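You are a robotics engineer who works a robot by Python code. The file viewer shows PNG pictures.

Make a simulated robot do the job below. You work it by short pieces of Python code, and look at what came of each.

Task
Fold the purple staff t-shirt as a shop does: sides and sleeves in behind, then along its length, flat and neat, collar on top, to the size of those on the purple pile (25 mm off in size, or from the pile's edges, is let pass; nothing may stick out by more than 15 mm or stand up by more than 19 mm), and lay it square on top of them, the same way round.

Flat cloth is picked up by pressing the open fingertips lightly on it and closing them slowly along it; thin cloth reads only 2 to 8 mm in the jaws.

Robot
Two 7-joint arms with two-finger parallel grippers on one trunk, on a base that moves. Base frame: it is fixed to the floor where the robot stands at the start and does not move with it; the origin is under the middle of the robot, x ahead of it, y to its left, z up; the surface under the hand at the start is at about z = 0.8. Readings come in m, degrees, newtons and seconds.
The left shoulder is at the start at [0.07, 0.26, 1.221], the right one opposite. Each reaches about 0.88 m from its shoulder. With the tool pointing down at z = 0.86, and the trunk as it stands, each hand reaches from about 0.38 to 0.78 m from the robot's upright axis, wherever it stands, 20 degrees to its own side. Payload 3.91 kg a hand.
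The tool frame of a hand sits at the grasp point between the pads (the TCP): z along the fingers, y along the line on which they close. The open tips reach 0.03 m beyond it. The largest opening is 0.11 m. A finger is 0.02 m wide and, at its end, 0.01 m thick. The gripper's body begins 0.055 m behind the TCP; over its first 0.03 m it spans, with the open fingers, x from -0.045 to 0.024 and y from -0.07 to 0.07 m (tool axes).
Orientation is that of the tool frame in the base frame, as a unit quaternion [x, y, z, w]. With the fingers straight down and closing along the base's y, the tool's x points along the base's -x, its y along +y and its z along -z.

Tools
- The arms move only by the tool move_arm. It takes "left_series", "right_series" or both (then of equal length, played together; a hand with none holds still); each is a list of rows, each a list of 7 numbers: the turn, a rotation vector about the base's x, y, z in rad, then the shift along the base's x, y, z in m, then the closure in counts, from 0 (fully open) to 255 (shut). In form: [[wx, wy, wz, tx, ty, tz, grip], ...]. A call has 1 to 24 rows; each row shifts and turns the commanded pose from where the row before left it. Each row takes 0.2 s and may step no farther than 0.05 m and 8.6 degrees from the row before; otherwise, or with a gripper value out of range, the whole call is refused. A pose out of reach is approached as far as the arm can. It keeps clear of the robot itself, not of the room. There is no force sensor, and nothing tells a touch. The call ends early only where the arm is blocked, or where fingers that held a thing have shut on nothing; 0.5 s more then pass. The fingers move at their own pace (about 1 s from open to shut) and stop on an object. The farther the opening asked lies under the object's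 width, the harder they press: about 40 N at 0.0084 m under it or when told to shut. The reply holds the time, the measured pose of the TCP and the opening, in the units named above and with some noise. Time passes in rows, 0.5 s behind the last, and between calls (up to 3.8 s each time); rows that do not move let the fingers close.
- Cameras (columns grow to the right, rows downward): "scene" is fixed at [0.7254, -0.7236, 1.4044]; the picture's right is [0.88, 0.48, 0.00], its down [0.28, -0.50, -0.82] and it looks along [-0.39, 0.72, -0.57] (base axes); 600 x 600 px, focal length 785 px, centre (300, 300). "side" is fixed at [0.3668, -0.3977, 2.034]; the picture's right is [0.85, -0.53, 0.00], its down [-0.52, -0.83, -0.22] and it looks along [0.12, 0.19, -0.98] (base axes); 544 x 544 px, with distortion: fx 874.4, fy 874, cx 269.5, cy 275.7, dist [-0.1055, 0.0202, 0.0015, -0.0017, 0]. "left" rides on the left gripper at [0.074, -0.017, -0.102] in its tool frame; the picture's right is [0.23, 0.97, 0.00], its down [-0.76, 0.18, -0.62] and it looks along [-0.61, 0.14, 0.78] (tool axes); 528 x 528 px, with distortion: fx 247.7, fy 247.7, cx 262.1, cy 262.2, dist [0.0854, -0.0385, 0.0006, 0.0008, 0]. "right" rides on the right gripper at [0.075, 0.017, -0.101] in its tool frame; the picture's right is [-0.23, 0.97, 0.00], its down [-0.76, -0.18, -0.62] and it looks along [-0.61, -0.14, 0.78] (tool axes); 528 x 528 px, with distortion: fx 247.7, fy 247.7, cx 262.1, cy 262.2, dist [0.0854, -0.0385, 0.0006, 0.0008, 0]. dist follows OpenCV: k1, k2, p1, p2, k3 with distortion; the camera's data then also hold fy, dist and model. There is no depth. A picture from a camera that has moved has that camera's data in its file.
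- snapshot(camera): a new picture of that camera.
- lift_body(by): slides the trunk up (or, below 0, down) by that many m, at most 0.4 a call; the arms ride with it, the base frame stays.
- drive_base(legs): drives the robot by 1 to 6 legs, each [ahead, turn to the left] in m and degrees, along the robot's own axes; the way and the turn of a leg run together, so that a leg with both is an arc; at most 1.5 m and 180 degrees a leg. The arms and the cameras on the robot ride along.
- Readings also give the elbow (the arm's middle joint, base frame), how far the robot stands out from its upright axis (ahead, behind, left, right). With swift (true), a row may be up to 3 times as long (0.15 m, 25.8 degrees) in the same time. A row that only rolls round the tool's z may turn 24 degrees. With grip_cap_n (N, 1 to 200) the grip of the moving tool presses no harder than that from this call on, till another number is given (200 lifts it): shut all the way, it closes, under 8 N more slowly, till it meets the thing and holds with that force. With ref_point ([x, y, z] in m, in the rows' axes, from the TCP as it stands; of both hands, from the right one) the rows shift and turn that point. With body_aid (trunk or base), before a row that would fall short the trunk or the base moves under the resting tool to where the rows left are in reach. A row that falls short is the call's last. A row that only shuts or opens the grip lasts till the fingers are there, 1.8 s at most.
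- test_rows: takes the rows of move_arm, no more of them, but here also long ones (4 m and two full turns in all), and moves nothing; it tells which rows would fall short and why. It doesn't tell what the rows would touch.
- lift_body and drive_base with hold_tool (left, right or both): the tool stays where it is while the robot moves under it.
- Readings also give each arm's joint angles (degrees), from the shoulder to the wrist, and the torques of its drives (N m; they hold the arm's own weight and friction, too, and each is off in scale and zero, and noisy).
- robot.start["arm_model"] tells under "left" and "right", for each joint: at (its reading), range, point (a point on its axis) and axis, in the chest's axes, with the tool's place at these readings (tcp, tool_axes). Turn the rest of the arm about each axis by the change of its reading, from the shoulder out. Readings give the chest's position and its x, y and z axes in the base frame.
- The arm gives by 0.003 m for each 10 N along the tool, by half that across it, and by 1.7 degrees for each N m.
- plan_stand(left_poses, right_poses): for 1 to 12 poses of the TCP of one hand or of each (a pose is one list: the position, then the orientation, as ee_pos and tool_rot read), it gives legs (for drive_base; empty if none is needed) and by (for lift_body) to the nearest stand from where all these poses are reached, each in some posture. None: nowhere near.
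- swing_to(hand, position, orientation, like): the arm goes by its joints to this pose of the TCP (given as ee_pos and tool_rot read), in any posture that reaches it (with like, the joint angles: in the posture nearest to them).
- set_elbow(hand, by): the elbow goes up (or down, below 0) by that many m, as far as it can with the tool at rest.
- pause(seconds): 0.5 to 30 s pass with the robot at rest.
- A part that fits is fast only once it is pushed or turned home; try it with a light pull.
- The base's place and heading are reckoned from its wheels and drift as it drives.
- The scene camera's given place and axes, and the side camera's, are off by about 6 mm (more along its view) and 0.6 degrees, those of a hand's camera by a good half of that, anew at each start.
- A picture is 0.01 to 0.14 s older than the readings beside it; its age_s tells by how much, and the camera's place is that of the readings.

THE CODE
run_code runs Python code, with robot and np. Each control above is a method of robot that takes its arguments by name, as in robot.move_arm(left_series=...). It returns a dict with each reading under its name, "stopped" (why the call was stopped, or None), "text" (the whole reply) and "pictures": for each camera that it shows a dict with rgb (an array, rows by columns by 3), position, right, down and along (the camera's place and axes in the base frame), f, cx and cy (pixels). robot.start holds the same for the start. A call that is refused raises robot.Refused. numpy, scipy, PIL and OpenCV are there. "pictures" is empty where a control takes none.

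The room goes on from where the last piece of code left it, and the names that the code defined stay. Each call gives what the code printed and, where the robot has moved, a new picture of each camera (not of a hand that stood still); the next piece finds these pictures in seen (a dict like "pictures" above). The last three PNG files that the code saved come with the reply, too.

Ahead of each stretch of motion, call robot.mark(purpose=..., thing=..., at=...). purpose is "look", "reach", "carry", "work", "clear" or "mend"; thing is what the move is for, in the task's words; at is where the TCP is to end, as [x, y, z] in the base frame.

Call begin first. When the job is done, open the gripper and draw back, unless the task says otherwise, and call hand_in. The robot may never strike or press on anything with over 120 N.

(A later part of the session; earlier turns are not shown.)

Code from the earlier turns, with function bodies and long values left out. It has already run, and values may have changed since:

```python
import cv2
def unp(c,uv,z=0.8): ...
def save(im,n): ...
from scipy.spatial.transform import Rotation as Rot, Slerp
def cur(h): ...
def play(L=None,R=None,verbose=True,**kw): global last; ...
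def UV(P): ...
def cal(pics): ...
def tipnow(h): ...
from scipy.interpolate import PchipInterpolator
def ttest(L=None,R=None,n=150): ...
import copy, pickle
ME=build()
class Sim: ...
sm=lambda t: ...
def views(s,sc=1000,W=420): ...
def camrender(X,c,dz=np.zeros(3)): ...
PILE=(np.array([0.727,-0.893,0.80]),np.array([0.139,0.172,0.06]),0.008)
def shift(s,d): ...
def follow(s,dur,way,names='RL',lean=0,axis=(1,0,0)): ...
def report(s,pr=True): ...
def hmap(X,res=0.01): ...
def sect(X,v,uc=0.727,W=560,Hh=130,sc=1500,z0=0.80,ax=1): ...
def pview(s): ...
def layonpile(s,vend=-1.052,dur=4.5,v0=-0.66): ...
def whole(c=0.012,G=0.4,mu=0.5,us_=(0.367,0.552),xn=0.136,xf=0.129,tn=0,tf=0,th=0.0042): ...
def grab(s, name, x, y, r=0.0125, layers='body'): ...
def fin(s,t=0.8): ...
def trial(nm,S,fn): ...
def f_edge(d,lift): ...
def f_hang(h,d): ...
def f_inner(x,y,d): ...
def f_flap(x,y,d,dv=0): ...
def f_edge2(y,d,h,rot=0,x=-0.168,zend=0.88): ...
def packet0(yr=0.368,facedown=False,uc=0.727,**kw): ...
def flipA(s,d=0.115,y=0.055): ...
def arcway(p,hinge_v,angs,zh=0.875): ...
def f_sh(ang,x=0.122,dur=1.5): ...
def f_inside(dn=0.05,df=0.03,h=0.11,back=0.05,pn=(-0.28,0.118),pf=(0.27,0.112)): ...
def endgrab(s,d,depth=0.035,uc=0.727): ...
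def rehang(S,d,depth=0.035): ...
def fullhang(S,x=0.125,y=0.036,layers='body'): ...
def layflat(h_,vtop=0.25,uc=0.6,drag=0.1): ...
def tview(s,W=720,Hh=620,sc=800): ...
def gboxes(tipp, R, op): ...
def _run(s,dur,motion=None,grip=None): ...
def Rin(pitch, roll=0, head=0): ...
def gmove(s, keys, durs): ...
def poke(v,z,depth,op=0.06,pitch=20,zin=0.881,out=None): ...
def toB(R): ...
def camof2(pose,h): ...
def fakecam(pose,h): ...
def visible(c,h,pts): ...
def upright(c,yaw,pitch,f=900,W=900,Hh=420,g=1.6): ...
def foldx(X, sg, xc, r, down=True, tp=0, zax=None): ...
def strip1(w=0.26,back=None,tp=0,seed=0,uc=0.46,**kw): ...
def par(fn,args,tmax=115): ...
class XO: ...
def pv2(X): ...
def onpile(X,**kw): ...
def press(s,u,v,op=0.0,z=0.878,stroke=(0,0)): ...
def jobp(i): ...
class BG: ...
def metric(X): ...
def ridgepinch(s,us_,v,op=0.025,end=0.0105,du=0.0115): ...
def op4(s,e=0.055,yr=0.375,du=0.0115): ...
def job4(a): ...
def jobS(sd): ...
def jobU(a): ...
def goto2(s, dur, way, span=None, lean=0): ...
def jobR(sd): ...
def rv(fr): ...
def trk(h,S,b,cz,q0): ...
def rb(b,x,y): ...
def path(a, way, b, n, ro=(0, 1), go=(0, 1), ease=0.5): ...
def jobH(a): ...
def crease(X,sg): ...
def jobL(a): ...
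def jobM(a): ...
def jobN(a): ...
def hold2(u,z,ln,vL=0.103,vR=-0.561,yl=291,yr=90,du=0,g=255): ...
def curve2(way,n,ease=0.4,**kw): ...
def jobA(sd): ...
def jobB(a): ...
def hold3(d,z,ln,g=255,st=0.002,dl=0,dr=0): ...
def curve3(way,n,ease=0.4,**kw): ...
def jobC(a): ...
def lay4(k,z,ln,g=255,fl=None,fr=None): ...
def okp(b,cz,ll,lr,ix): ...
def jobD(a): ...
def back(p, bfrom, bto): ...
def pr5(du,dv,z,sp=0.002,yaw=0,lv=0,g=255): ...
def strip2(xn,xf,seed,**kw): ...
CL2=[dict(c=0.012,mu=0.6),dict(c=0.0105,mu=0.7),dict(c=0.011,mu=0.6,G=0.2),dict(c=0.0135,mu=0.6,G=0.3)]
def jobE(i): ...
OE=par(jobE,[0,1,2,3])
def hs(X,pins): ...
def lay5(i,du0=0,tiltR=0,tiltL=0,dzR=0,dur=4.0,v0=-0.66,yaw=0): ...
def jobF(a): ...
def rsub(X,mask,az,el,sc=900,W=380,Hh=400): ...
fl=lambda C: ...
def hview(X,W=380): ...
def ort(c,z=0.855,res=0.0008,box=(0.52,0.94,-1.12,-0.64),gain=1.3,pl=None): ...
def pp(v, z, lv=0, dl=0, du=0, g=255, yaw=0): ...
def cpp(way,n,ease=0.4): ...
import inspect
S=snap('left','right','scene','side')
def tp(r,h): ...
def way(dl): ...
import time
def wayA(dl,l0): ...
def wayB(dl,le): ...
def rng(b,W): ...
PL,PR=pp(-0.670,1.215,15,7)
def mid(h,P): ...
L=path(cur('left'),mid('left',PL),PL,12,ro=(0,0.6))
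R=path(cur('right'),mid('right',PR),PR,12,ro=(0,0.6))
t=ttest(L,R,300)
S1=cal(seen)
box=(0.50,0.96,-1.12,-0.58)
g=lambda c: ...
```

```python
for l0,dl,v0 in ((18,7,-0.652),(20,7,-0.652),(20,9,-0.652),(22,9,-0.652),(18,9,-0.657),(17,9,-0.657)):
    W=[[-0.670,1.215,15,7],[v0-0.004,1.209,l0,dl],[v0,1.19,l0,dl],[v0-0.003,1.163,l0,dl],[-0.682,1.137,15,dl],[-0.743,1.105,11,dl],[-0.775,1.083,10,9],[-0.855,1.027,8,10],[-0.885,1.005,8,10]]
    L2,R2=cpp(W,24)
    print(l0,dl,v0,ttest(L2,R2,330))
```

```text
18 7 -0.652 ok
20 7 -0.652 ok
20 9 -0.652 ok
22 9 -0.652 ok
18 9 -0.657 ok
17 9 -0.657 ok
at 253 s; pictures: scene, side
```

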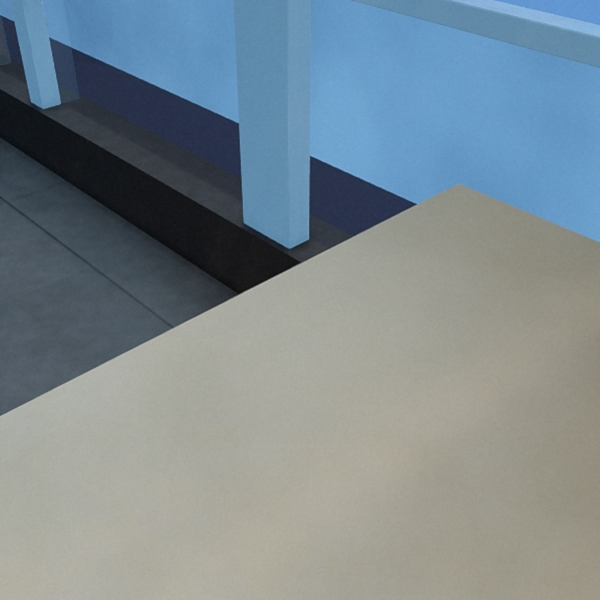

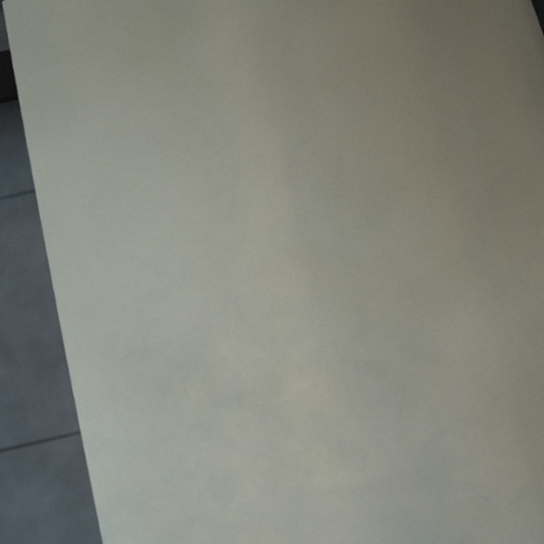

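```python
robot.mark(purpose='carry',thing='purple staff t-shirt',at=[float(x) for x in pp(-0.745,1.105,11,7)[0][0]])
W=[[-0.670,1.215,15,7],[-0.656,1.209,19,7],[-0.652,1.19,19,7],[-0.655,1.163,18.5,7],[-0.684,1.137,15,7],[-0.745,1.105,11,7]]
L2,R2=cpp(W,20,ease=0.7)
t=ttest(L2,R2,330); print(t)
if t=='ok':
    r=play(L2,R2)
```

```text
ok
t 257.6
left [0.5153, -0.9618, 1.1345] err [0.0007 0.0005 0.0001] ang 0.1 w 0.007 q [125.0, 0.8, -133.7, 76.1, -71.3, 44.0, -13.5] tq [22.31, 2.96, 3.88, -7.06, -0.6, -0.24, 0.08]
right [0.3846, -0.918, 1.1324] err [ 0.0002  0.0007 -0.0008] ang 0.2 w 0.007 q [126.3, -10.4, -105.1, 102.4, -54.9, 7.8, 17.5] tq [12.35, 8.19, 4.63, -5.05, 0.08, -0.43, 0.08]
at 258 s; pictures: scene, right, left, side
```

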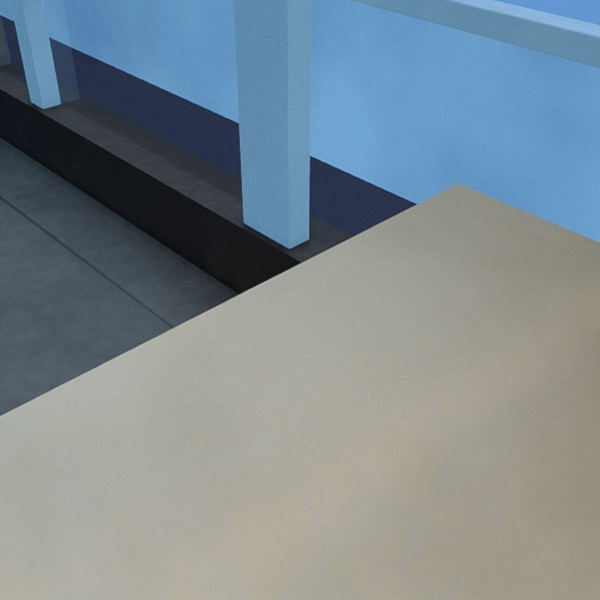

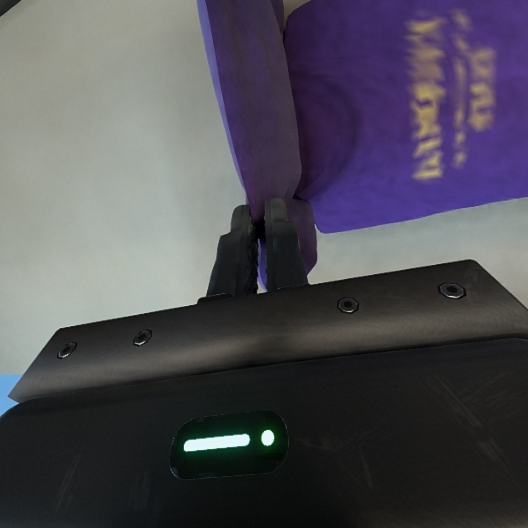

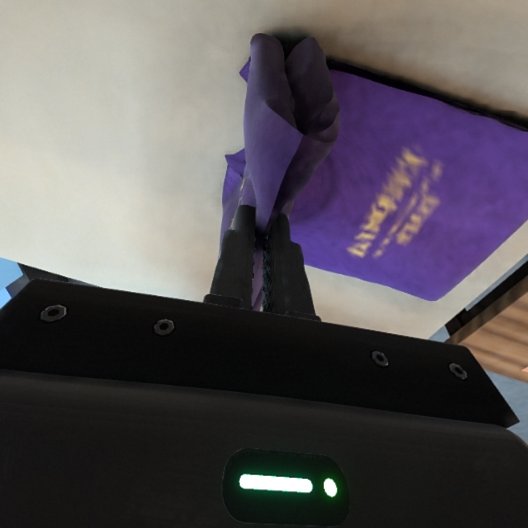

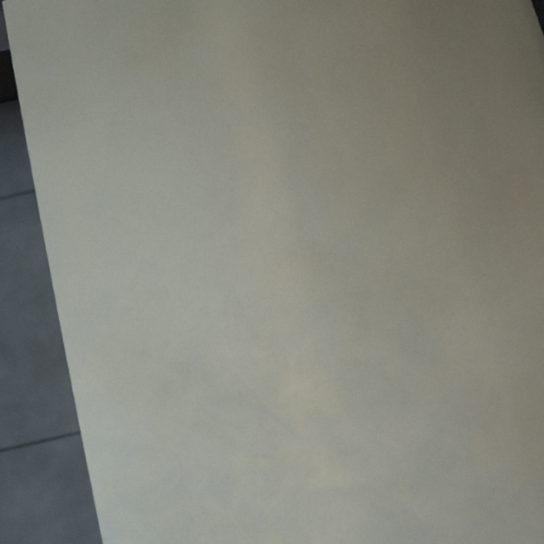

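```python
S2=cal(seen)
box=(0.50,0.96,-1.0,-0.55)
save(np.hstack([ort(S2['left'],z=0.855,box=box),ort(S2['right'],z=0.855,box=box)]),'a.png')
g=lambda c:(255*np.clip(c['rgb']/255.*1.5,0,1)**0.75).astype(np.uint8)
save(np.hstack([cv2.resize(g(S2['left'])[10:320,150:460],None,fx=2.4,fy=2.4,interpolation=cv2.INTER_CUBIC),cv2.resize(g(S2['right'])[0:310,150:460],None,fx=2.4,fy=2.4,interpolation=cv2.INTER_CUBIC)]),'b.png')
```

```text
at 258 s; pictures: a.png, b.png
```

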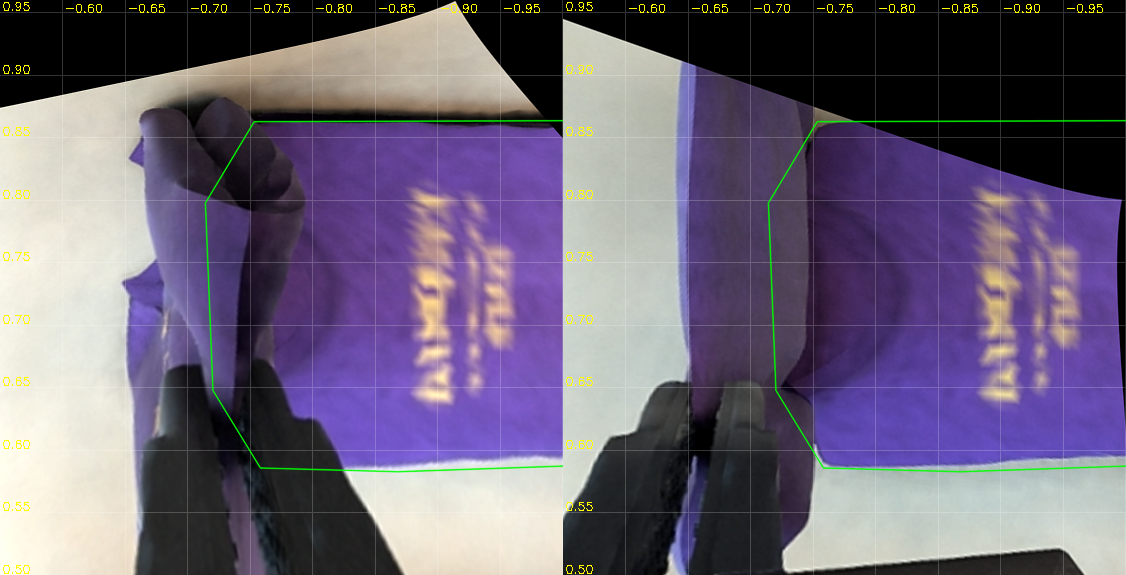

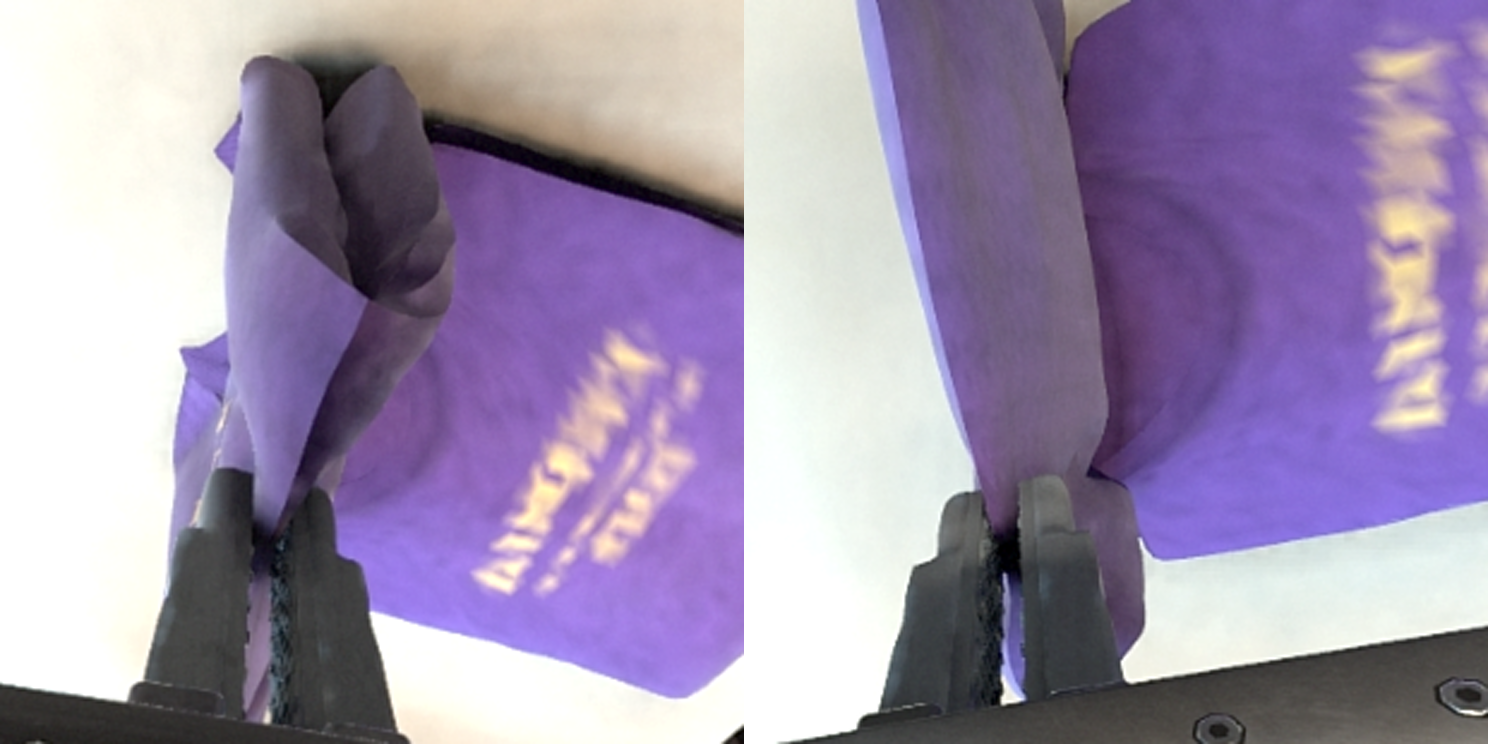

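```python
c=S2['left']; print(UV(c['position']),UV(S2['right']['position']))
for nm,px in (('tipfar',(150+215/2.4,10+152/2.4)),('tipnear',(150+181/2.4,10+348/2.4)),('shoulder far',(150+258/2.4,10+57/2.4)),('hem far',(150+385/2.4,10+66/2.4)),('near sh',(150+172/2.4,10+470/2.4))):
    print(nm,[UV(unp(c,np.array([px]),z)).round(3).tolist() for z in (0.805,0.83,0.86,0.9)])
im=g(c); save(cv2.resize(im[10:290,190:370],None,fx=4,fy=4,interpolation=cv2.INTER_CUBIC),'a.png')
```

```text
[ 0.86553471 -0.75436145  1.23158257] [ 0.68469275 -0.78832819  1.24665263]
tipfar [[[0.829, -0.641, 0.805]], [[0.831, -0.647, 0.83]], [[0.833, -0.655, 0.86]], [[0.837, -0.666, 0.9]]]
tipnear [[[0.718, -0.635, 0.805]], [[0.726, -0.642, 0.83]], [[0.737, -0.65, 0.86]], [[0.751, -0.662, 0.9]]]
shoulder far [[[0.873, -0.657, 0.805]], [[0.872, -0.663, 0.83]], [[0.872, -0.669, 0.86]], [[0.871, -0.679, 0.9]]]
hem far [[[0.884, -0.723, 0.805]], [[0.883, -0.725, 0.83]], [[0.882, -0.727, 0.86]], [[0.88, -0.73, 0.9]]]
near sh [[[0.623, -0.64, 0.805]], [[0.637, -0.647, 0.83]], [[0.654, -0.655, 0.86]], [[0.677, -0.666, 0.9]]]
at 258 s; pictures: a.png
```

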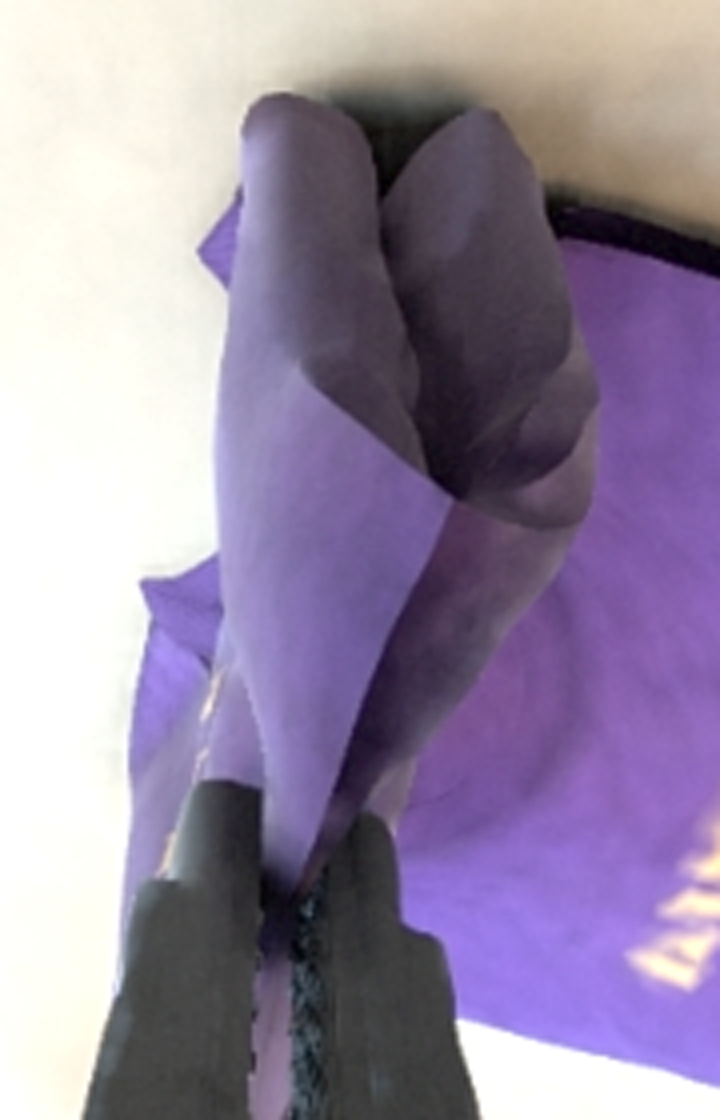

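```python
import types
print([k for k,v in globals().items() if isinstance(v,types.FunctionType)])
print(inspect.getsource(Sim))
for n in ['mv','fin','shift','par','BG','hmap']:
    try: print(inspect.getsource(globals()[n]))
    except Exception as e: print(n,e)
print(len(OE),CL2,PILE)
```

```text
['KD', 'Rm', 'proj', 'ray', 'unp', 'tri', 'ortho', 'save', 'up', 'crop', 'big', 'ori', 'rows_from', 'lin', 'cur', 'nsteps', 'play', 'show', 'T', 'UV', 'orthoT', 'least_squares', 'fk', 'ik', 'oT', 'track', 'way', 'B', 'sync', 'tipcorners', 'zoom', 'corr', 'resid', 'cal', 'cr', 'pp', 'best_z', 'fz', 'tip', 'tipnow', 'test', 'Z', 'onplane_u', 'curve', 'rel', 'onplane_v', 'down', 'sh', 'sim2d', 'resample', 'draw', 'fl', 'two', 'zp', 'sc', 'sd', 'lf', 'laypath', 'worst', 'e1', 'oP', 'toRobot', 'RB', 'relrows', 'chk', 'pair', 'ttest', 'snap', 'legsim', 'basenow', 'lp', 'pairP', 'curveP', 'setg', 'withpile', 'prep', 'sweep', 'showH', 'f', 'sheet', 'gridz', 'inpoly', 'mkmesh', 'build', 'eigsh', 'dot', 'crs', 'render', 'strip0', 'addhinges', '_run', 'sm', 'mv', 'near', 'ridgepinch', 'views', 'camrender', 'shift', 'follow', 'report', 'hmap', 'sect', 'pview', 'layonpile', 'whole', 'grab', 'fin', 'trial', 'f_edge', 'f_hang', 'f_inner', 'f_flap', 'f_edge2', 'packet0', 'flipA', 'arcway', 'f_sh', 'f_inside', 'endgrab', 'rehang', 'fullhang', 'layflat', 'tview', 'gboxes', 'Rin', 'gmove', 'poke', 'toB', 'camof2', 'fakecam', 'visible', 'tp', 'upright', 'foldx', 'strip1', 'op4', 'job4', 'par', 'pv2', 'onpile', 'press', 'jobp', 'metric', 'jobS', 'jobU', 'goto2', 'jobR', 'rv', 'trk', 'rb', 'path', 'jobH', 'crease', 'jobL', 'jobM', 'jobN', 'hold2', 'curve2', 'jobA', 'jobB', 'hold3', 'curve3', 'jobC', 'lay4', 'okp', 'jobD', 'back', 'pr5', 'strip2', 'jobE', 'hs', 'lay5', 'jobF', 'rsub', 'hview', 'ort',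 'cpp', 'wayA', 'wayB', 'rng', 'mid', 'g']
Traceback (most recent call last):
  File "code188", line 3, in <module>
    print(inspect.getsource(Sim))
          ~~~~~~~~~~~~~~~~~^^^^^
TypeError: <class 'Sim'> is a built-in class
at 258 s; pictures: none, as the robot has not moved
```

```python
print([m for m in dir(BG) if not m.startswith('__')])
import os; print(os.cpu_count())
```

```text
['wait']
2
at 258 s; pictures: none, as the robot has not moved
```

```python
def simway(s,W,dur,ease=1.0):
    # W rows: v,z,lv,dl,du,dzL (left higher by)
    W=np.array(W,float); l=np.r_[0,np.cumsum(np.linalg.norm(np.diff(W[:,[0,1,4]],axis=0),axis=1)+1e-4)]; f_=PchipInterpolator(l/l[-1],W)
    def mo(t):
        v,z,lv,dl,du,dz=f_(t*(1-ease)+ease*sm(t)); Rq=Rot.from_euler('x',lv,degrees=True)*Rot.from_euler('y',-dl,degrees=True)
        return dict(R=(np.array([0.728+du-s.hs,v,z-dz/2]),Rq),L=(np.array([0.728+du+s.hs,v,z+dz/2]),Rq))
    s.run(dur,mo); return s
def jobG(i):
    s=Sim(OE[i][1],Ls=22.,**CL2[i]); s.pins=copy.deepcopy(OE[i][2]); p=(s.pins['R'][2][0]+s.pins['L'][2][0])/2; s.hs=(s.pins['L'][2][0][0]-s.pins['R'][2][0][0])/2
    shift(s,[0.728-p[0],-0.66-p[1],1.225-p[2]]); s.pile=PILE; s.drag=3
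    simway(s,[[-0.66,1.225,0,0,0,0],[-0.67,1.213,15,7,0,0]],0.6); s.run(0.4); X1=s.X.copy(); s.drag=1.5
    simway(s,[[-0.670,1.213,15,7,0,0],[-0.656,1.207,19,7,0,0],[-0.652,1.188,19,7,0,0],[-0.655,1.161,18.5,7,0,0],[-0.684,1.135,15,7,0,0],[-0.745,1.103,11,7,0,0]],2.0); s.drag=3; s.run(0.3); s.drag=1.5
    return X1,s.X,s.pins,s.hs
t0=time.time(); OG=par(jobG,[0,1,2,3]); print(time.time()-t0,len(OG))
y=ME.M[:,1]
for o in OG:
    for X in o[:2]:
        print([ (round(X[k,0].min(),3),round(X[k,0].max(),3)) for k in (y<0.12,(y>0.12)&(y<0.3),abs(y-0.372)<0.02,(y>0.45)&(y<0.6),y>0.6)],round(X[:,2].min(),3))
ims=[np.vstack([camrender(o[1],S2['left'])[10:320,170:400],camrender(o[1],S2['right'])[0:310,170:400]]) for o in OG]
save(cv2.resize(np.hstack([np.vstack([g(S2['left'])[10:320,170:400],g(S2['right'])[0:310,170:400]])]+ims),None,fx=1.3,fy=1.3),'a.png')
```

```text
20.080307722091675 4
[(np.float64(0.611), np.float64(0.854)), (np.float64(0.606), np.float64(0.852)), (np.float64(0.597), np.float64(0.852)), (np.float64(0.61), np.float64(0.852)), (np.float64(0.625), np.float64(0.857))] 0.872
[(np.float64(0.6), np.float64(0.857)), (np.float64(0.6), np.float64(0.856)), (np.float64(0.597), np.float64(0.852)), (np.float64(0.611), np.float64(0.859)), (np.float64(0.622), np.float64(0.868))] 0.8
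[(np.float64(0.616), np.float64(0.852)), (np.float64(0.616), np.float64(0.85)), (np.float64(0.598), np.float64(0.852)), (np.float64(0.607), np.float64(0.85)), (np.float64(0.624), np.float64(0.855))] 0.872
[(np.float64(0.602), np.float64(0.857)), (np.float64(0.603), np.float64(0.856)), (np.float64(0.597), np.float64(0.851)), (np.float64(0.606), np.float64(0.855)), (np.float64(0.617), np.float64(0.868))] 0.801
[(np.float64(0.619), np.float64(0.851)), (np.float64(0.609), np.float64(0.847)), (np.float64(0.598), np.float64(0.852)), (np.float64(0.607), np.float64(0.848)), (np.float64(0.623), np.float64(0.852))] 0.872
[(np.float64(0.603), np.float64(0.856)), (np.float64(0.6), np.float64(0.855)), (np.float64(0.596), np.float64(0.852)), (np.float64(0.608), np.float64(0.857)), (np.float64(0.616), np.float64(0.865))] 0.801
[(np.float64(0.607), np.float64(0.858)), (np.float64(0.607), np.float64(0.853)), (np.float64(0.597), np.float64(0.852)), (np.float64(0.605), np.float64(0.85)), (np.float64(0.62), np.float64(0.855))] 0.872
[(np.float64(0.596), np.float64(0.863)), (np.float64(0.601), np.float64(0.859)), (np.float64(0.596), np.float64(0.852)), (np.float64(0.603), np.float64(0.856)), (np.float64(0.611), np.float64(0.864))] 0.801
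at 258 s; pictures: a.png
```

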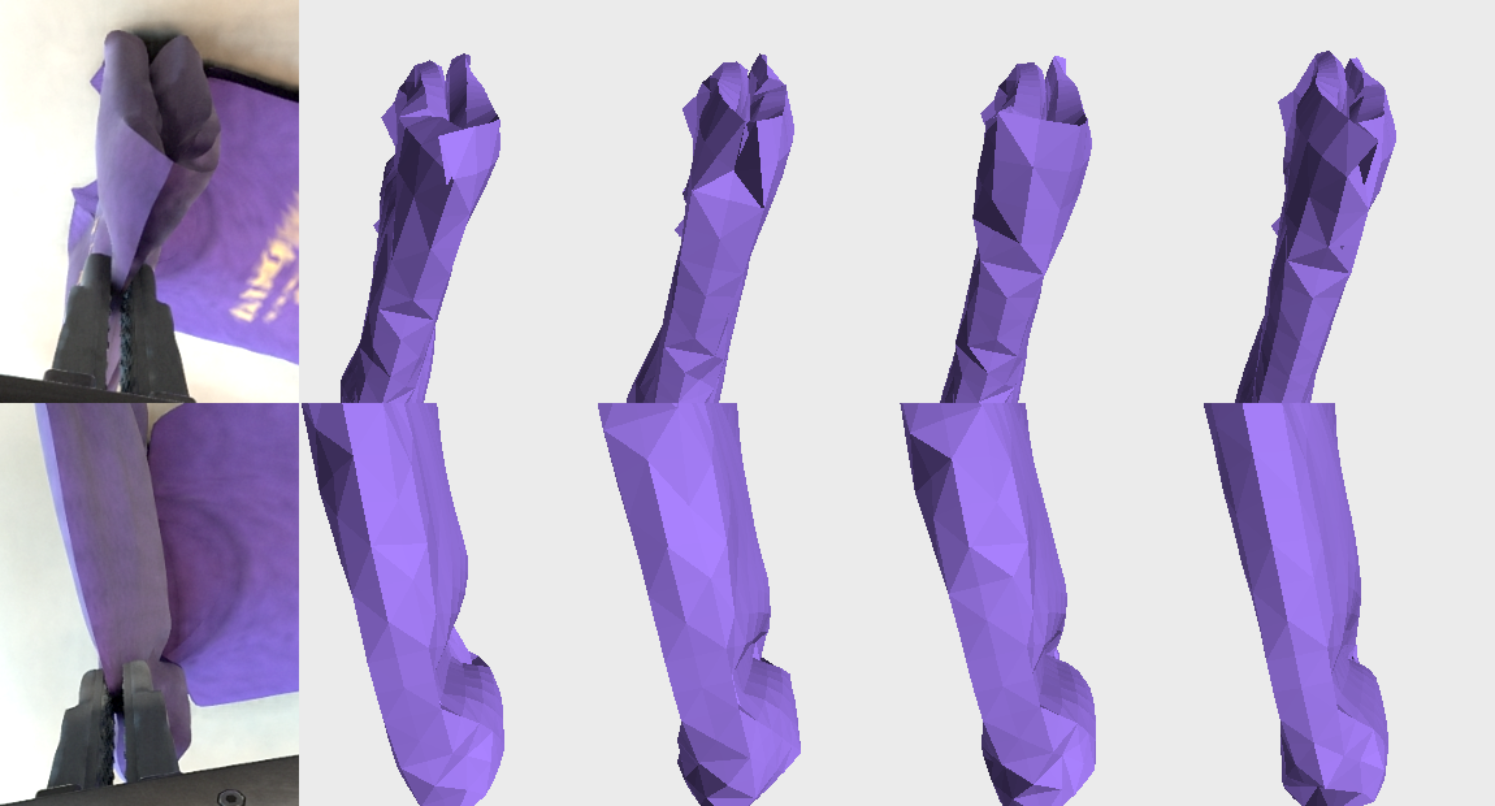

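```python
def rel_(c,px,tipL,yaw,zb):
    P_=UV(unp(c,np.array([px],float),zb))[0]; d=P_[:2]-tipL[:2]; a=np.radians(yaw); return np.array([d[0]*np.cos(a)+d[1]*np.sin(a),-d[0]*np.sin(a)+d[1]*np.cos(a)]).round(3)
tl0=np.array([0.669,-0.767,1.249]); tl1=np.array([0.791,-0.67,1.215]); tl2=np.array([0.791,-0.745,1.105])
for px in ((246,3),(298,0)): print('S0',[rel_(S['left'],px,tl0,-5.2,z) for z in (0.92,1.0,1.1)])
for px in ((294,52),(342,52)): print('S1',[rel_(S1['left'],px,tl1,0,z) for z in (0.885,0.965,1.065)])
for px in ((258,34),(310,37)): print('S2',[rel_(S2['left'],px,tl2,0,z) for z in (0.81,0.86,0.955)])
# ridge far end
for c,px,t,yw in ((S['left'],(297,135),tl0,-5.2),(S1['left'],(303,135),tl1,0),(S2['left'],(303,135),tl2,0)):
    print('ridge end',[rel_(c,px,t,yw,t[2]+dz) for dz in (0.01,0,-0.01,-0.02,-0.03)])
ims=[np.vstack([camrender(o[0],S1['left'])[10:320,190:420],camrender(o[0],S1['right'])[0:310,170:400]]) for o in OG]
save(cv2.resize(np.hstack([np.vstack([g(S1['left'])[10:320,190:420],g(S1['right'])[0:310,170:400]])]+ims),None,fx=1.3,fy=1.3),'a.png')
for o in OG:
    k=np.argsort(ME.M[:,1])[:6]; print(np.c_[ME.M[k],o[1][k]].round(3).tolist())
```

```text
S0 [array([0.063, 0.053]), array([0.068, 0.046]), array([0.074, 0.038])]
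S0 [array([ 0.08 , -0.007]), array([ 0.082, -0.003]), array([0.084, 0.002])]
S1 [array([0.076, 0.064]), array([0.076, 0.049]), array([0.076, 0.031])]
S1 [array([0.09 , 0.001]), array([ 0.087, -0.003]), array([ 0.084, -0.007])]
S2 [array([0.082, 0.086]), array([0.081, 0.075]), array([0.079, 0.053])]
S2 [array([0.093, 0.022]), array([0.091, 0.018]), array([0.087, 0.011])]
ridge end [array([ 0.054, -0.002]), array([ 0.05 , -0.004]), array([ 0.047, -0.005]), array([ 0.043, -0.007]), array([ 0.04 , -0.009])]
ridge end [array([ 0.052, -0.009]), array([ 0.05 , -0.008]), array([ 0.048, -0.008]), array([ 0.046, -0.007]), array([ 0.044, -0.006])]
ridge end [array([ 0.051, -0.008]), array([ 0.049, -0.008]), array([ 0.047, -0.008]), array([ 0.045, -0.008]), array([ 0.043, -0.008])]
[[0.078, 0.0, 0.796, -0.636, 0.802], [-0.078, 0.0, 0.67, -0.644, 0.802], [-0.069, 0.006, 0.678, -0.65, 0.802], [0.069, 0.006, 0.788, -0.643, 0.802], [0.085, 0.008, 0.805, -0.642, 0.802], [-0.085, 0.008, 0.662, -0.651, 0.802]]
[[0.078, 0.0, 0.804, -0.637, 0.802], [-0.078, 0.0, 0.664, -0.648, 0.802], [-0.069, 0.006, 0.674, -0.653, 0.802], [0.069, 0.006, 0.795, -0.643, 0.802], [0.085, 0.008, 0.812, -0.644, 0.802], [-0.085, 0.008, 0.658, -0.657, 0.802]]
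[[0.078, 0.0, 0.799, -0.637, 0.802], [-0.078, 0.0, 0.669, -0.649, 0.802], [-0.069, 0.006, 0.678, -0.655, 0.802], [0.069, 0.006, 0.791, -0.643, 0.802], [0.085, 0.008, 0.808, -0.643, 0.802], [-0.085, 0.008, 0.661, -0.657, 0.802]]
[[0.078, 0.0, 0.81, -0.633, 0.802], [-0.078, 0.0, 0.67, -0.645, 0.802], [-0.069, 0.006, 0.679, -0.651, 0.802], [0.069, 0.006, 0.801, -0.638, 0.802], [0.085, 0.008, 0.817, -0.641, 0.802], [-0.085, 0.008, 0.662, -0.652, 0.802]]
at 258 s; pictures: a.png
```

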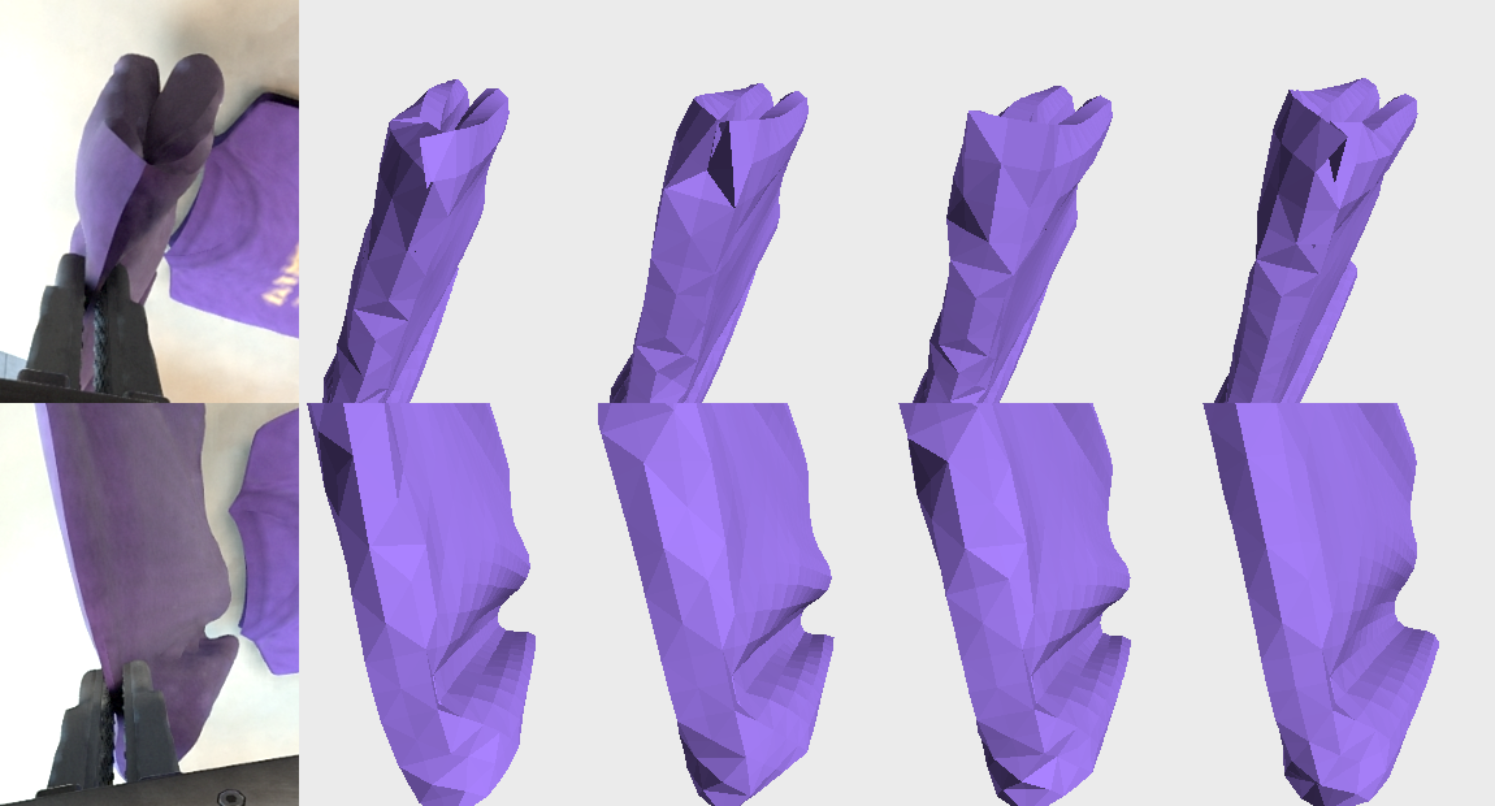

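```python
def jobG2(i):
    s=Sim(OE[i][1],Ls=22.,**CL2[i]); s.pins=copy.deepcopy(OE[i][2]); p=(s.pins['R'][2][0]+s.pins['L'][2][0])/2; s.hs=(s.pins['L'][2][0][0]-s.pins['R'][2][0][0])/2
    shift(s,[0.728-p[0],-0.66-p[1],1.225-p[2]]); s.pile=PILE; s.drag=3; d=0.009
    simway(s,[[-0.66,1.225,0,0,0,0],[-0.67,1.213,15,7,0,d]],0.6); s.run(0.5); X1=s.X.copy(); s.drag=1.5
    simway(s,[[-0.670,1.213,15,7,0,d],[-0.656,1.207,19,7,0,d],[-0.652,1.188,19,7,0,d],[-0.655,1.161,18.5,7,0,d],[-0.684,1.135,15,7,0,d],[-0.745,1.103,11,7,0,d]],2.0); s.drag=3; s.run(0.3); s.drag=1.5
    return X1,s.X,s.pins,s.hs
OG2=par(jobG2,[0,1,2,3])
def ed(X): return ' '.join('%d/%d'%(round(1000*X[k,0].min()),round(1000*X[k,0].max())) for k in (y<0.12,(y>0.12)&(y<0.3),abs(y-0.372)<0.02,(y>0.45)&(y<0.6),y>0.6))+' tips '+str(X[np.argsort(y)[:2],:2].round(3).tolist())
for o in OG2: print(ed(o[0]));print(ed(o[1]))
ims=[np.vstack([camrender(o[1],S2['left'])[10:320,170:400],camrender(o[1],S2['right'])[0:310,170:400]]) for o in OG2]
save(cv2.resize(np.hstack([np.vstack([g(S2['left'])[10:320,170:400],g(S2['right'])[0:310,170:400]])]+ims),None,fx=1.3,fy=1.3),'a.png')
def jobI(a):
    i,dum,due,dzm=a; o=OG2[i]; s=Sim(o[1],Ls=22.,**CL2[i]); s.pins=copy.deepcopy(o[2]); s.hs=o[3]; s.pile=PILE; d=0.009
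    simway(s,[[-0.745,1.103,11,7,0,d],[-0.775,1.083,10,8,dum*0.6,d+dzm*0.7],[-0.855,1.027,8,9,dum,d+dzm],[-0.885,1.005,8,10,dum,d+dzm]],1.4); Xm=s.X.copy()
    simway(s,[[-0.885,1.005,8,10,dum,d+dzm],[-0.968,0.94,10,11,(dum+due)/2,(d+dzm)/2],[-1.023,0.893,13,11,due,0],[-1.057,0.867,14,11,due,0]],2.0); fin(s,0.6)
    return '%s '%(a,)+metric(s.X)+' | '+ed(s.X),s.X,Xm
ST=[(0,0,0),(-0.01,-0.01,0),(-0.03,-0.005,0),(-0.015,-0.005,-0.012),(-0.03,-0.005,-0.012)]
bg=BG(jobI,[(i,)+x for x in ST for i in (0,1,2,3)])
```

```text
617/860 608/855 596/851 611/857 628/865 tips [[0.817, -0.639], [0.689, -0.649]]
608/868 605/861 597/851 612/866 622/878 tips [[0.811, -0.654], [0.685, -0.639]]
620/858 617/853 598/851 608/854 627/860 tips [[0.813, -0.648], [0.692, -0.654]]
609/860 611/858 597/851 607/865 617/875 tips [[0.799, -0.658], [0.684, -0.642]]
621/852 609/849 598/852 608/852 626/858 tips [[0.811, -0.648], [0.69, -0.659]]
608/856 601/853 596/851 607/862 621/869 tips [[0.797, -0.657], [0.69, -0.646]]
615/867 608/860 597/852 607/858 625/865 tips [[0.82, -0.635], [0.689, -0.645]]
601/876 602/865 596/851 604/865 612/872 tips [[0.832, -0.642], [0.67, -0.63]]
at 258 s; pictures: a.png
```

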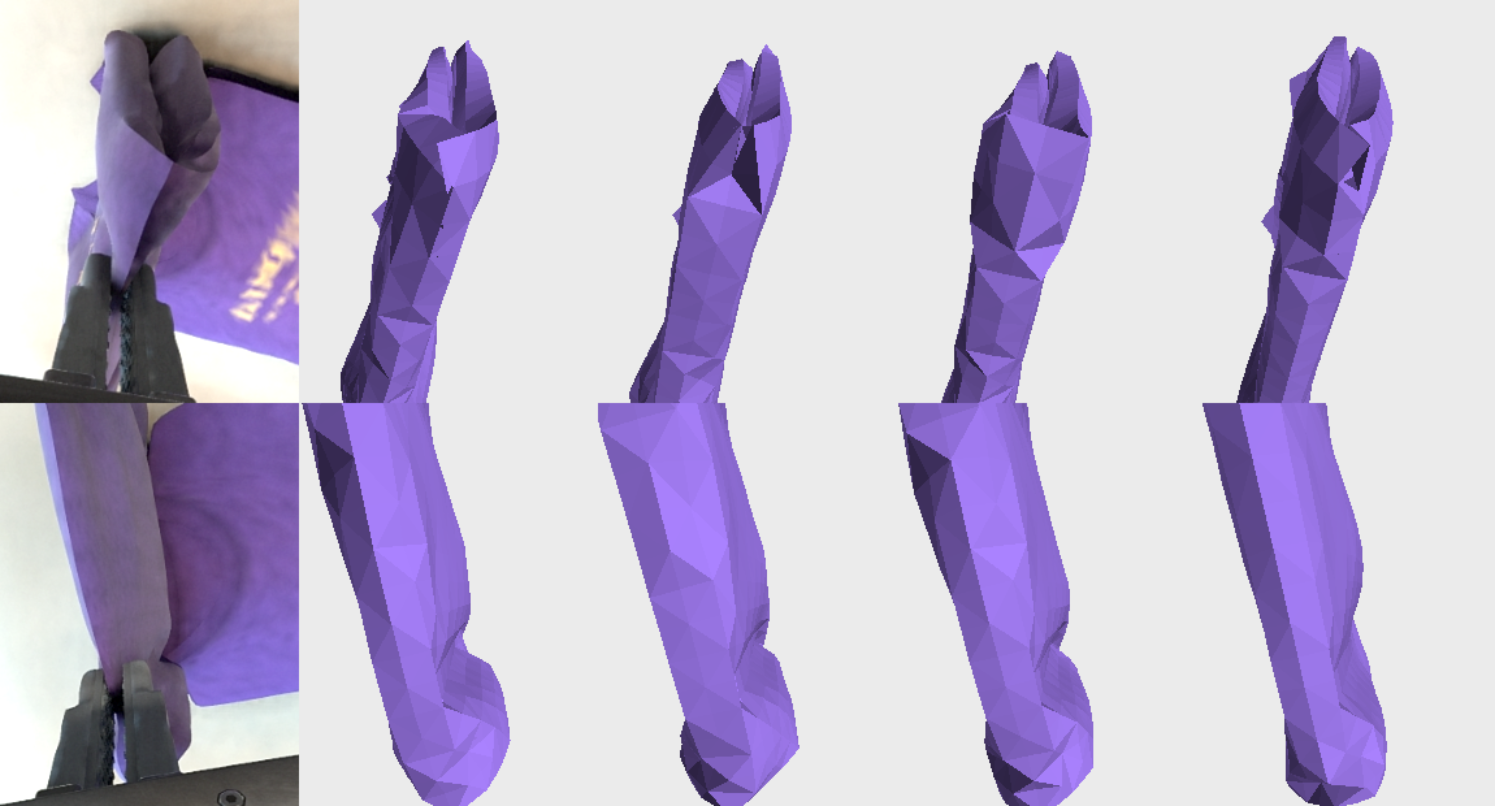

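```python
OI=bg.wait()
print(len(OI))
for o in OI: print(o[0])
```

```text
12 of 20
12
(0, 0, 0, 0) up  11/  1 lo -18/ 14 fe -11/-10 | W +25 out 19 | stand 18 inner 18 | 578/866 583/862 602/853 607/869 613/879 tips [[0.808, -0.709], [0.652, -0.71]]
(1, 0, 0, 0) up   4/ -1 lo -20/ 13 fe  -7/-11 | W +17 out 19 | stand 17 inner 17 | 585/864 589/863 596/852 609/865 614/878 tips [[0.805, -0.712], [0.657, -0.71]]
(2, 0, 0, 0) up   3/ -7 lo -17/  3 fe  -6/-11 | W  +6 out 12 | stand 23 inner 22 | 586/858 590/857 595/853 606/863 613/868 tips [[0.809, -0.707], [0.655, -0.71]]
(3, 0, 0, 0) up  12/ -2 lo  -6/ 12 fe  -7/-10 | W +24 out 18 | stand 24 inner 24 | 577/863 579/862 597/854 596/866 595/877 tips [[0.805, -0.709], [0.648, -0.709]]
(0, -0.01, -0.01, 0) up  15/ -8 lo  -8/  8 fe  -1/-21 | W +23 out 21 | stand 17 inner 16 | 574/857 576/853 592/843 597/859 605/873 tips [[0.799, -0.71], [0.643, -0.71]]
(1, -0.01, -0.01, 0) up   9/-11 lo -11/  4 fe   4/-20 | W +13 out 19 | stand 17 inner 17 | 580/854 583/852 585/841 600/856 606/869 tips [[0.794, -0.711], [0.648, -0.711]]
(2, -0.01, -0.01, 0) up  13/-17 lo  -9/ -5 fe   3/-21 | W  +8 out 13 | stand 18 inner 18 | 576/848 583/848 586/843 598/855 604/860 tips [[0.795, -0.707], [0.641, -0.71]]
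(3, -0.01, -0.01, 0) up  22/-14 lo   2/  5 fe   3/-21 | W +27 out 20 | stand 23 inner 22 | 567/851 567/850 586/844 587/859 587/870 tips [[0.792, -0.708], [0.636, -0.709]]
(0, -0.03, -0.005, 0) up  15/ -7 lo -12/ 12 fe  -5/-16 | W +27 out 22 | stand 17 inner 17 | 574/858 577/855 596/848 601/863 609/877 tips [[0.799, -0.708], [0.643, -0.71]]
(1, -0.03, -0.005, 0) up  11/ -9 lo -12/ 10 fe  -1/-16 | W +21 out 21 | stand 14 inner 14 | 578/856 584/854 591/846 601/861 611/875 tips [[0.797, -0.711], [0.647, -0.712]]
(2, -0.03, -0.005, 0) up   9/-16 lo -11/ -1 fe  -1/-17 | W  +8 out 15 | stand 24 inner 19 | 580/848 585/849 590/848 600/859 609/864 tips [[0.792, -0.704], [0.642, -0.711]]
(3, -0.03, -0.005, 0) up  20/ -5 lo  -3/ 14 fe  -3/-16 | W +34 out 22 | stand 25 inner 23 | 569/860 571/855 592/848 592/864 592/879 tips [[0.789, -0.708], [0.632, -0.71]]
at 258 s; pictures: none, as the robot has not moved
```

```python
OI=bg.wait()
for o in OI[12:]: print(o[0])
save(np.vstack([pv2(OI[k][1]) for k in (0,1,12,13)]),'a.png')
```

```text
20 of 20
(0, -0.015, -0.005, -0.012) up  14/ -5 lo -12/ 12 fe  -5/-16 | W +26 out 21 | stand 16 inner 16 | 575/860 580/856 597/848 601/865 609/877 tips [[0.801, -0.71], [0.646, -0.71]]
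(1, -0.015, -0.005, -0.012) up   7/ -5 lo -15/ 12 fe  -2/-16 | W +19 out 22 | stand 15 inner 15 | 582/860 586/857 591/847 604/860 611/877 tips [[0.8, -0.71], [0.651, -0.712]]
(2, -0.015, -0.005, -0.012) up   5/-13 lo -10/ -1 fe  -1/-17 | W  +4 out 14 | stand 24 inner 20 | 584/850 587/852 590/848 599/859 609/864 tips [[0.79, -0.705], [0.647, -0.71]]
(3, -0.015, -0.005, -0.012) up  18/ -2 lo  -4/ 15 fe  -2/-16 | W +33 out 22 | stand 25 inner 23 | 571/863 573/858 591/847 593/865 593/880 tips [[0.79, -0.708], [0.633, -0.71]]
(0, -0.03, -0.005, -0.012) up  14/ -5 lo -12/ 11 fe  -4/-16 | W +25 out 21 | stand 15 inner 15 | 575/860 579/856 596/848 601/864 609/876 tips [[0.8, -0.708], [0.644, -0.711]]
(1, -0.03, -0.005, -0.012) up   7/ -6 lo -11/ 13 fe  -3/-17 | W +20 out 24 | stand 14 inner 14 | 582/859 586/855 592/846 600/860 610/878 tips [[0.799, -0.711], [0.649, -0.712]]
(2, -0.03, -0.005, -0.012) up  10/-16 lo -10/  0 fe  -1/-17 | W +10 out 16 | stand 24 inner 19 | 579/848 584/849 590/848 599/860 609/865 tips [[0.791, -0.708], [0.638, -0.71]]
(3, -0.03, -0.005, -0.012) up  20/ -4 lo  -4/ 14 fe  -2/-16 | W +34 out 22 | stand 25 inner 22 | 569/861 571/856 591/848 593/864 593/879 tips [[0.788, -0.708], [0.631, -0.711]]
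at 258 s; pictures: a.png
```

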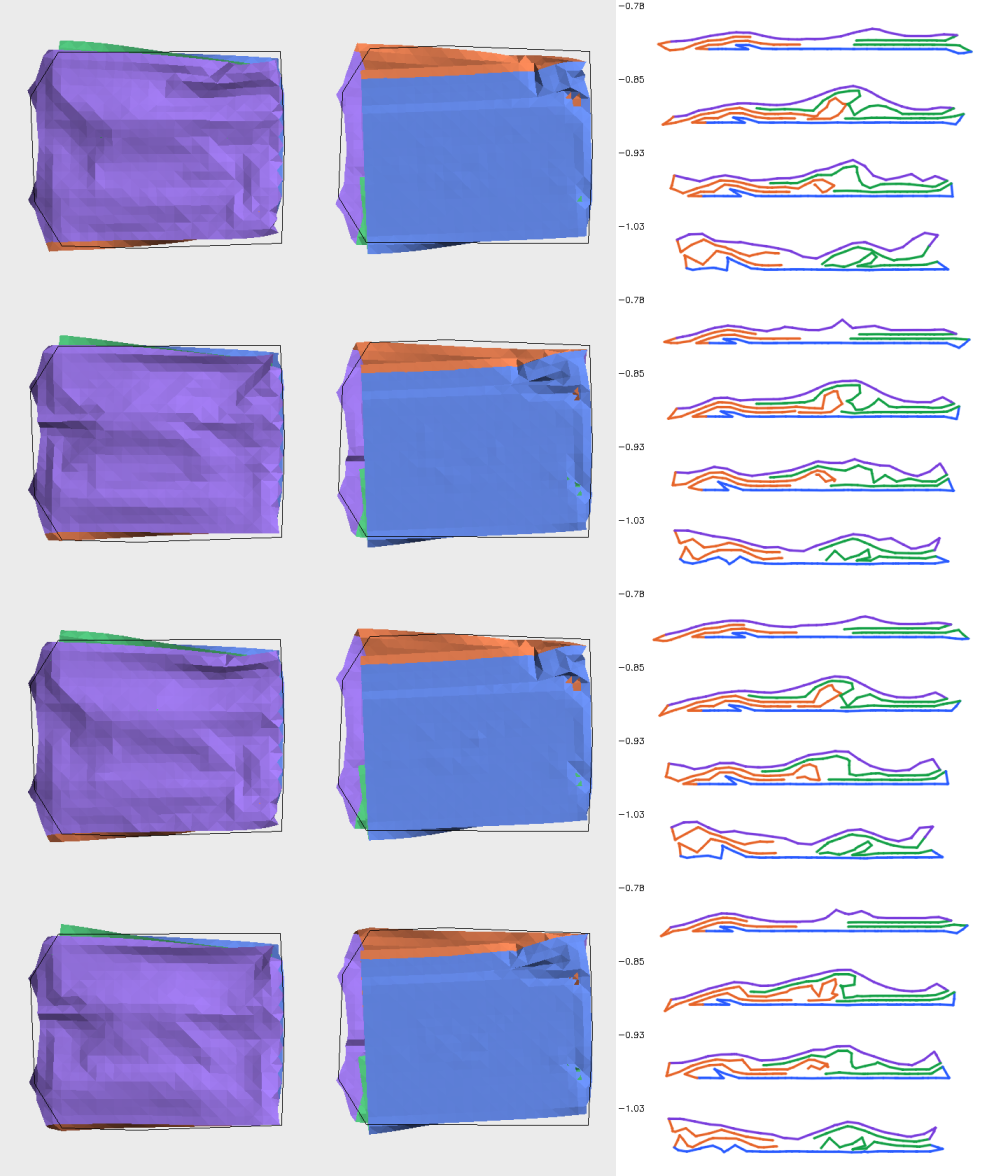

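```python
print(tipnow('left'),tipnow('right'))
W=[[-0.745,1.105,11,7,0],[-0.775,1.083,10,7,-0.004],[-0.855,1.027,8,8,-0.007],[-0.887,1.004,8,9,-0.007]]
L2,R2=cpp(W,13,ease=0.6)
t=ttest(L2,R2,330); print(t)
if t=='ok':
    robot.mark(purpose='carry',thing='purple staff t-shirt',at=[float(x) for x in L2[-1][0]])
    r=play(L2,R2)
    S3=cal({k:r['pictures'][k] for k in ('left','right')})
    box=(0.50,0.96,-1.05,-0.6)
    save(np.hstack([ort(S3['left'],z=0.865,box=box),ort(S3['right'],z=0.865,box=box)]),'a.png')
```

```text
[ 0.791 -0.745  1.105] [ 0.665  -0.745   1.1055]
ok
t 261.1
left [0.463, -1.0933, 1.0337] err [ 0.0004 -0.0002 -0.    ] ang 0.3 w 0.007 q [110.2, -17.0, -134.5, 55.0, -66.6, 43.3, -7.5] tq [23.53, 4.78, 2.74, -6.89, -0.25, -0.36, 0.14]
right [0.3324, -1.0489, 1.0317] err [-0.0001  0.0006 -0.0003] ang 0.3 w 0.0069 q [116.6, 4.1, -117.3, 120.3, -52.3, -12.0, 12.1] tq [13.43, 2.68, 5.35, -3.09, 0.07, -0.29, 0.01]
Traceback (most recent call last):
  File "code196", line 8, in <module>
    S3=cal({k:r['pictures'][k] for k in ('left','right')})
              ~~~~~~~~~~~~~^^^
KeyError: 'left'
at 261 s; pictures: scene, right, left, side
```

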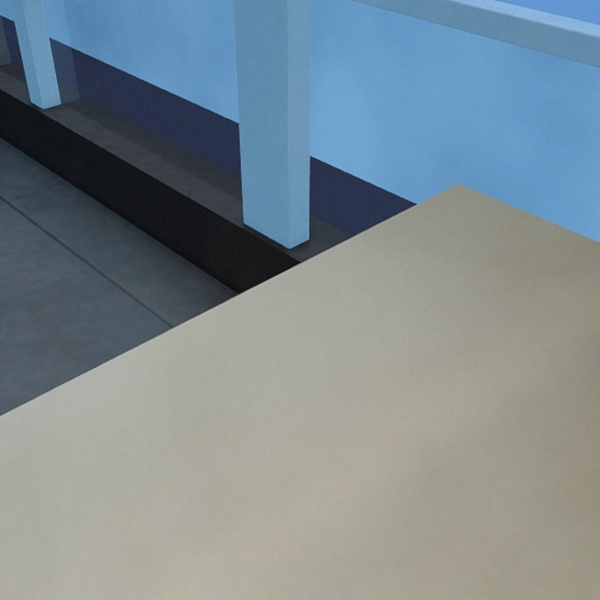

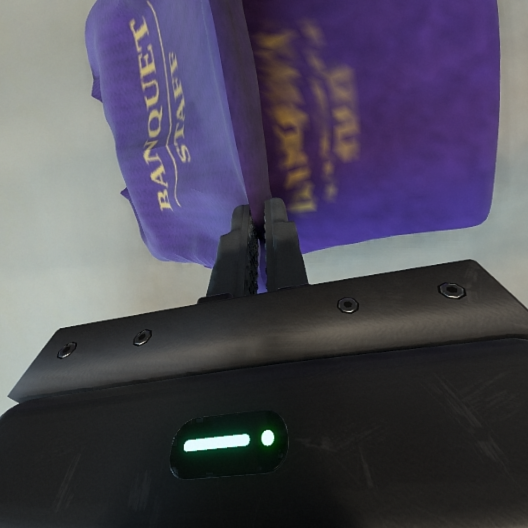

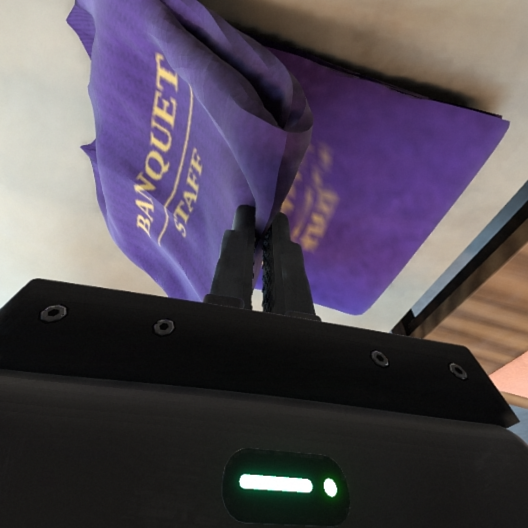

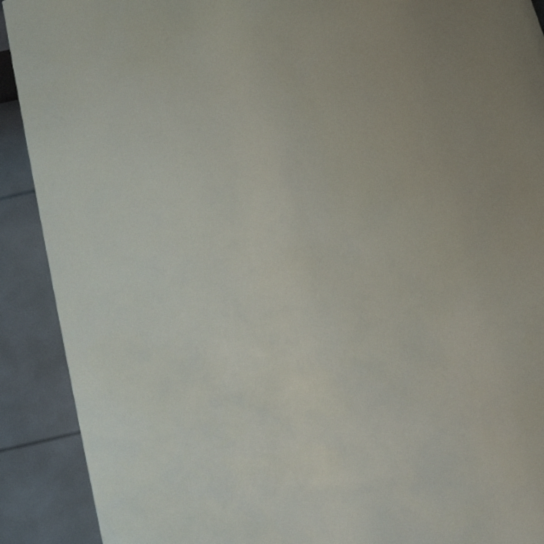

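```python
S3=cal(seen)
box=(0.50,0.96,-1.12,-0.6)
save(np.hstack([ort(S3['left'],z=0.858,box=box),ort(S3['right'],z=0.858,box=box)]),'a.png')
print(UV(S3['left']['position']),UV(S3['right']['position']))
save(np.hstack([cv2.resize(g(S3['left'])[0:310,40:350],None,fx=2.4,fy=2.4,interpolation=cv2.INTER_CUBIC),cv2.resize(g(S3['right'])[0:310,40:350],None,fx=2.4,fy=2.4,interpolation=cv2.INTER_CUBIC)]),'b.png')
```

```text
[ 0.85443535 -0.89008831  1.13324382] [ 0.67278581 -0.92260512  1.14859555]
at 261 s; pictures: a.png, b.png
```

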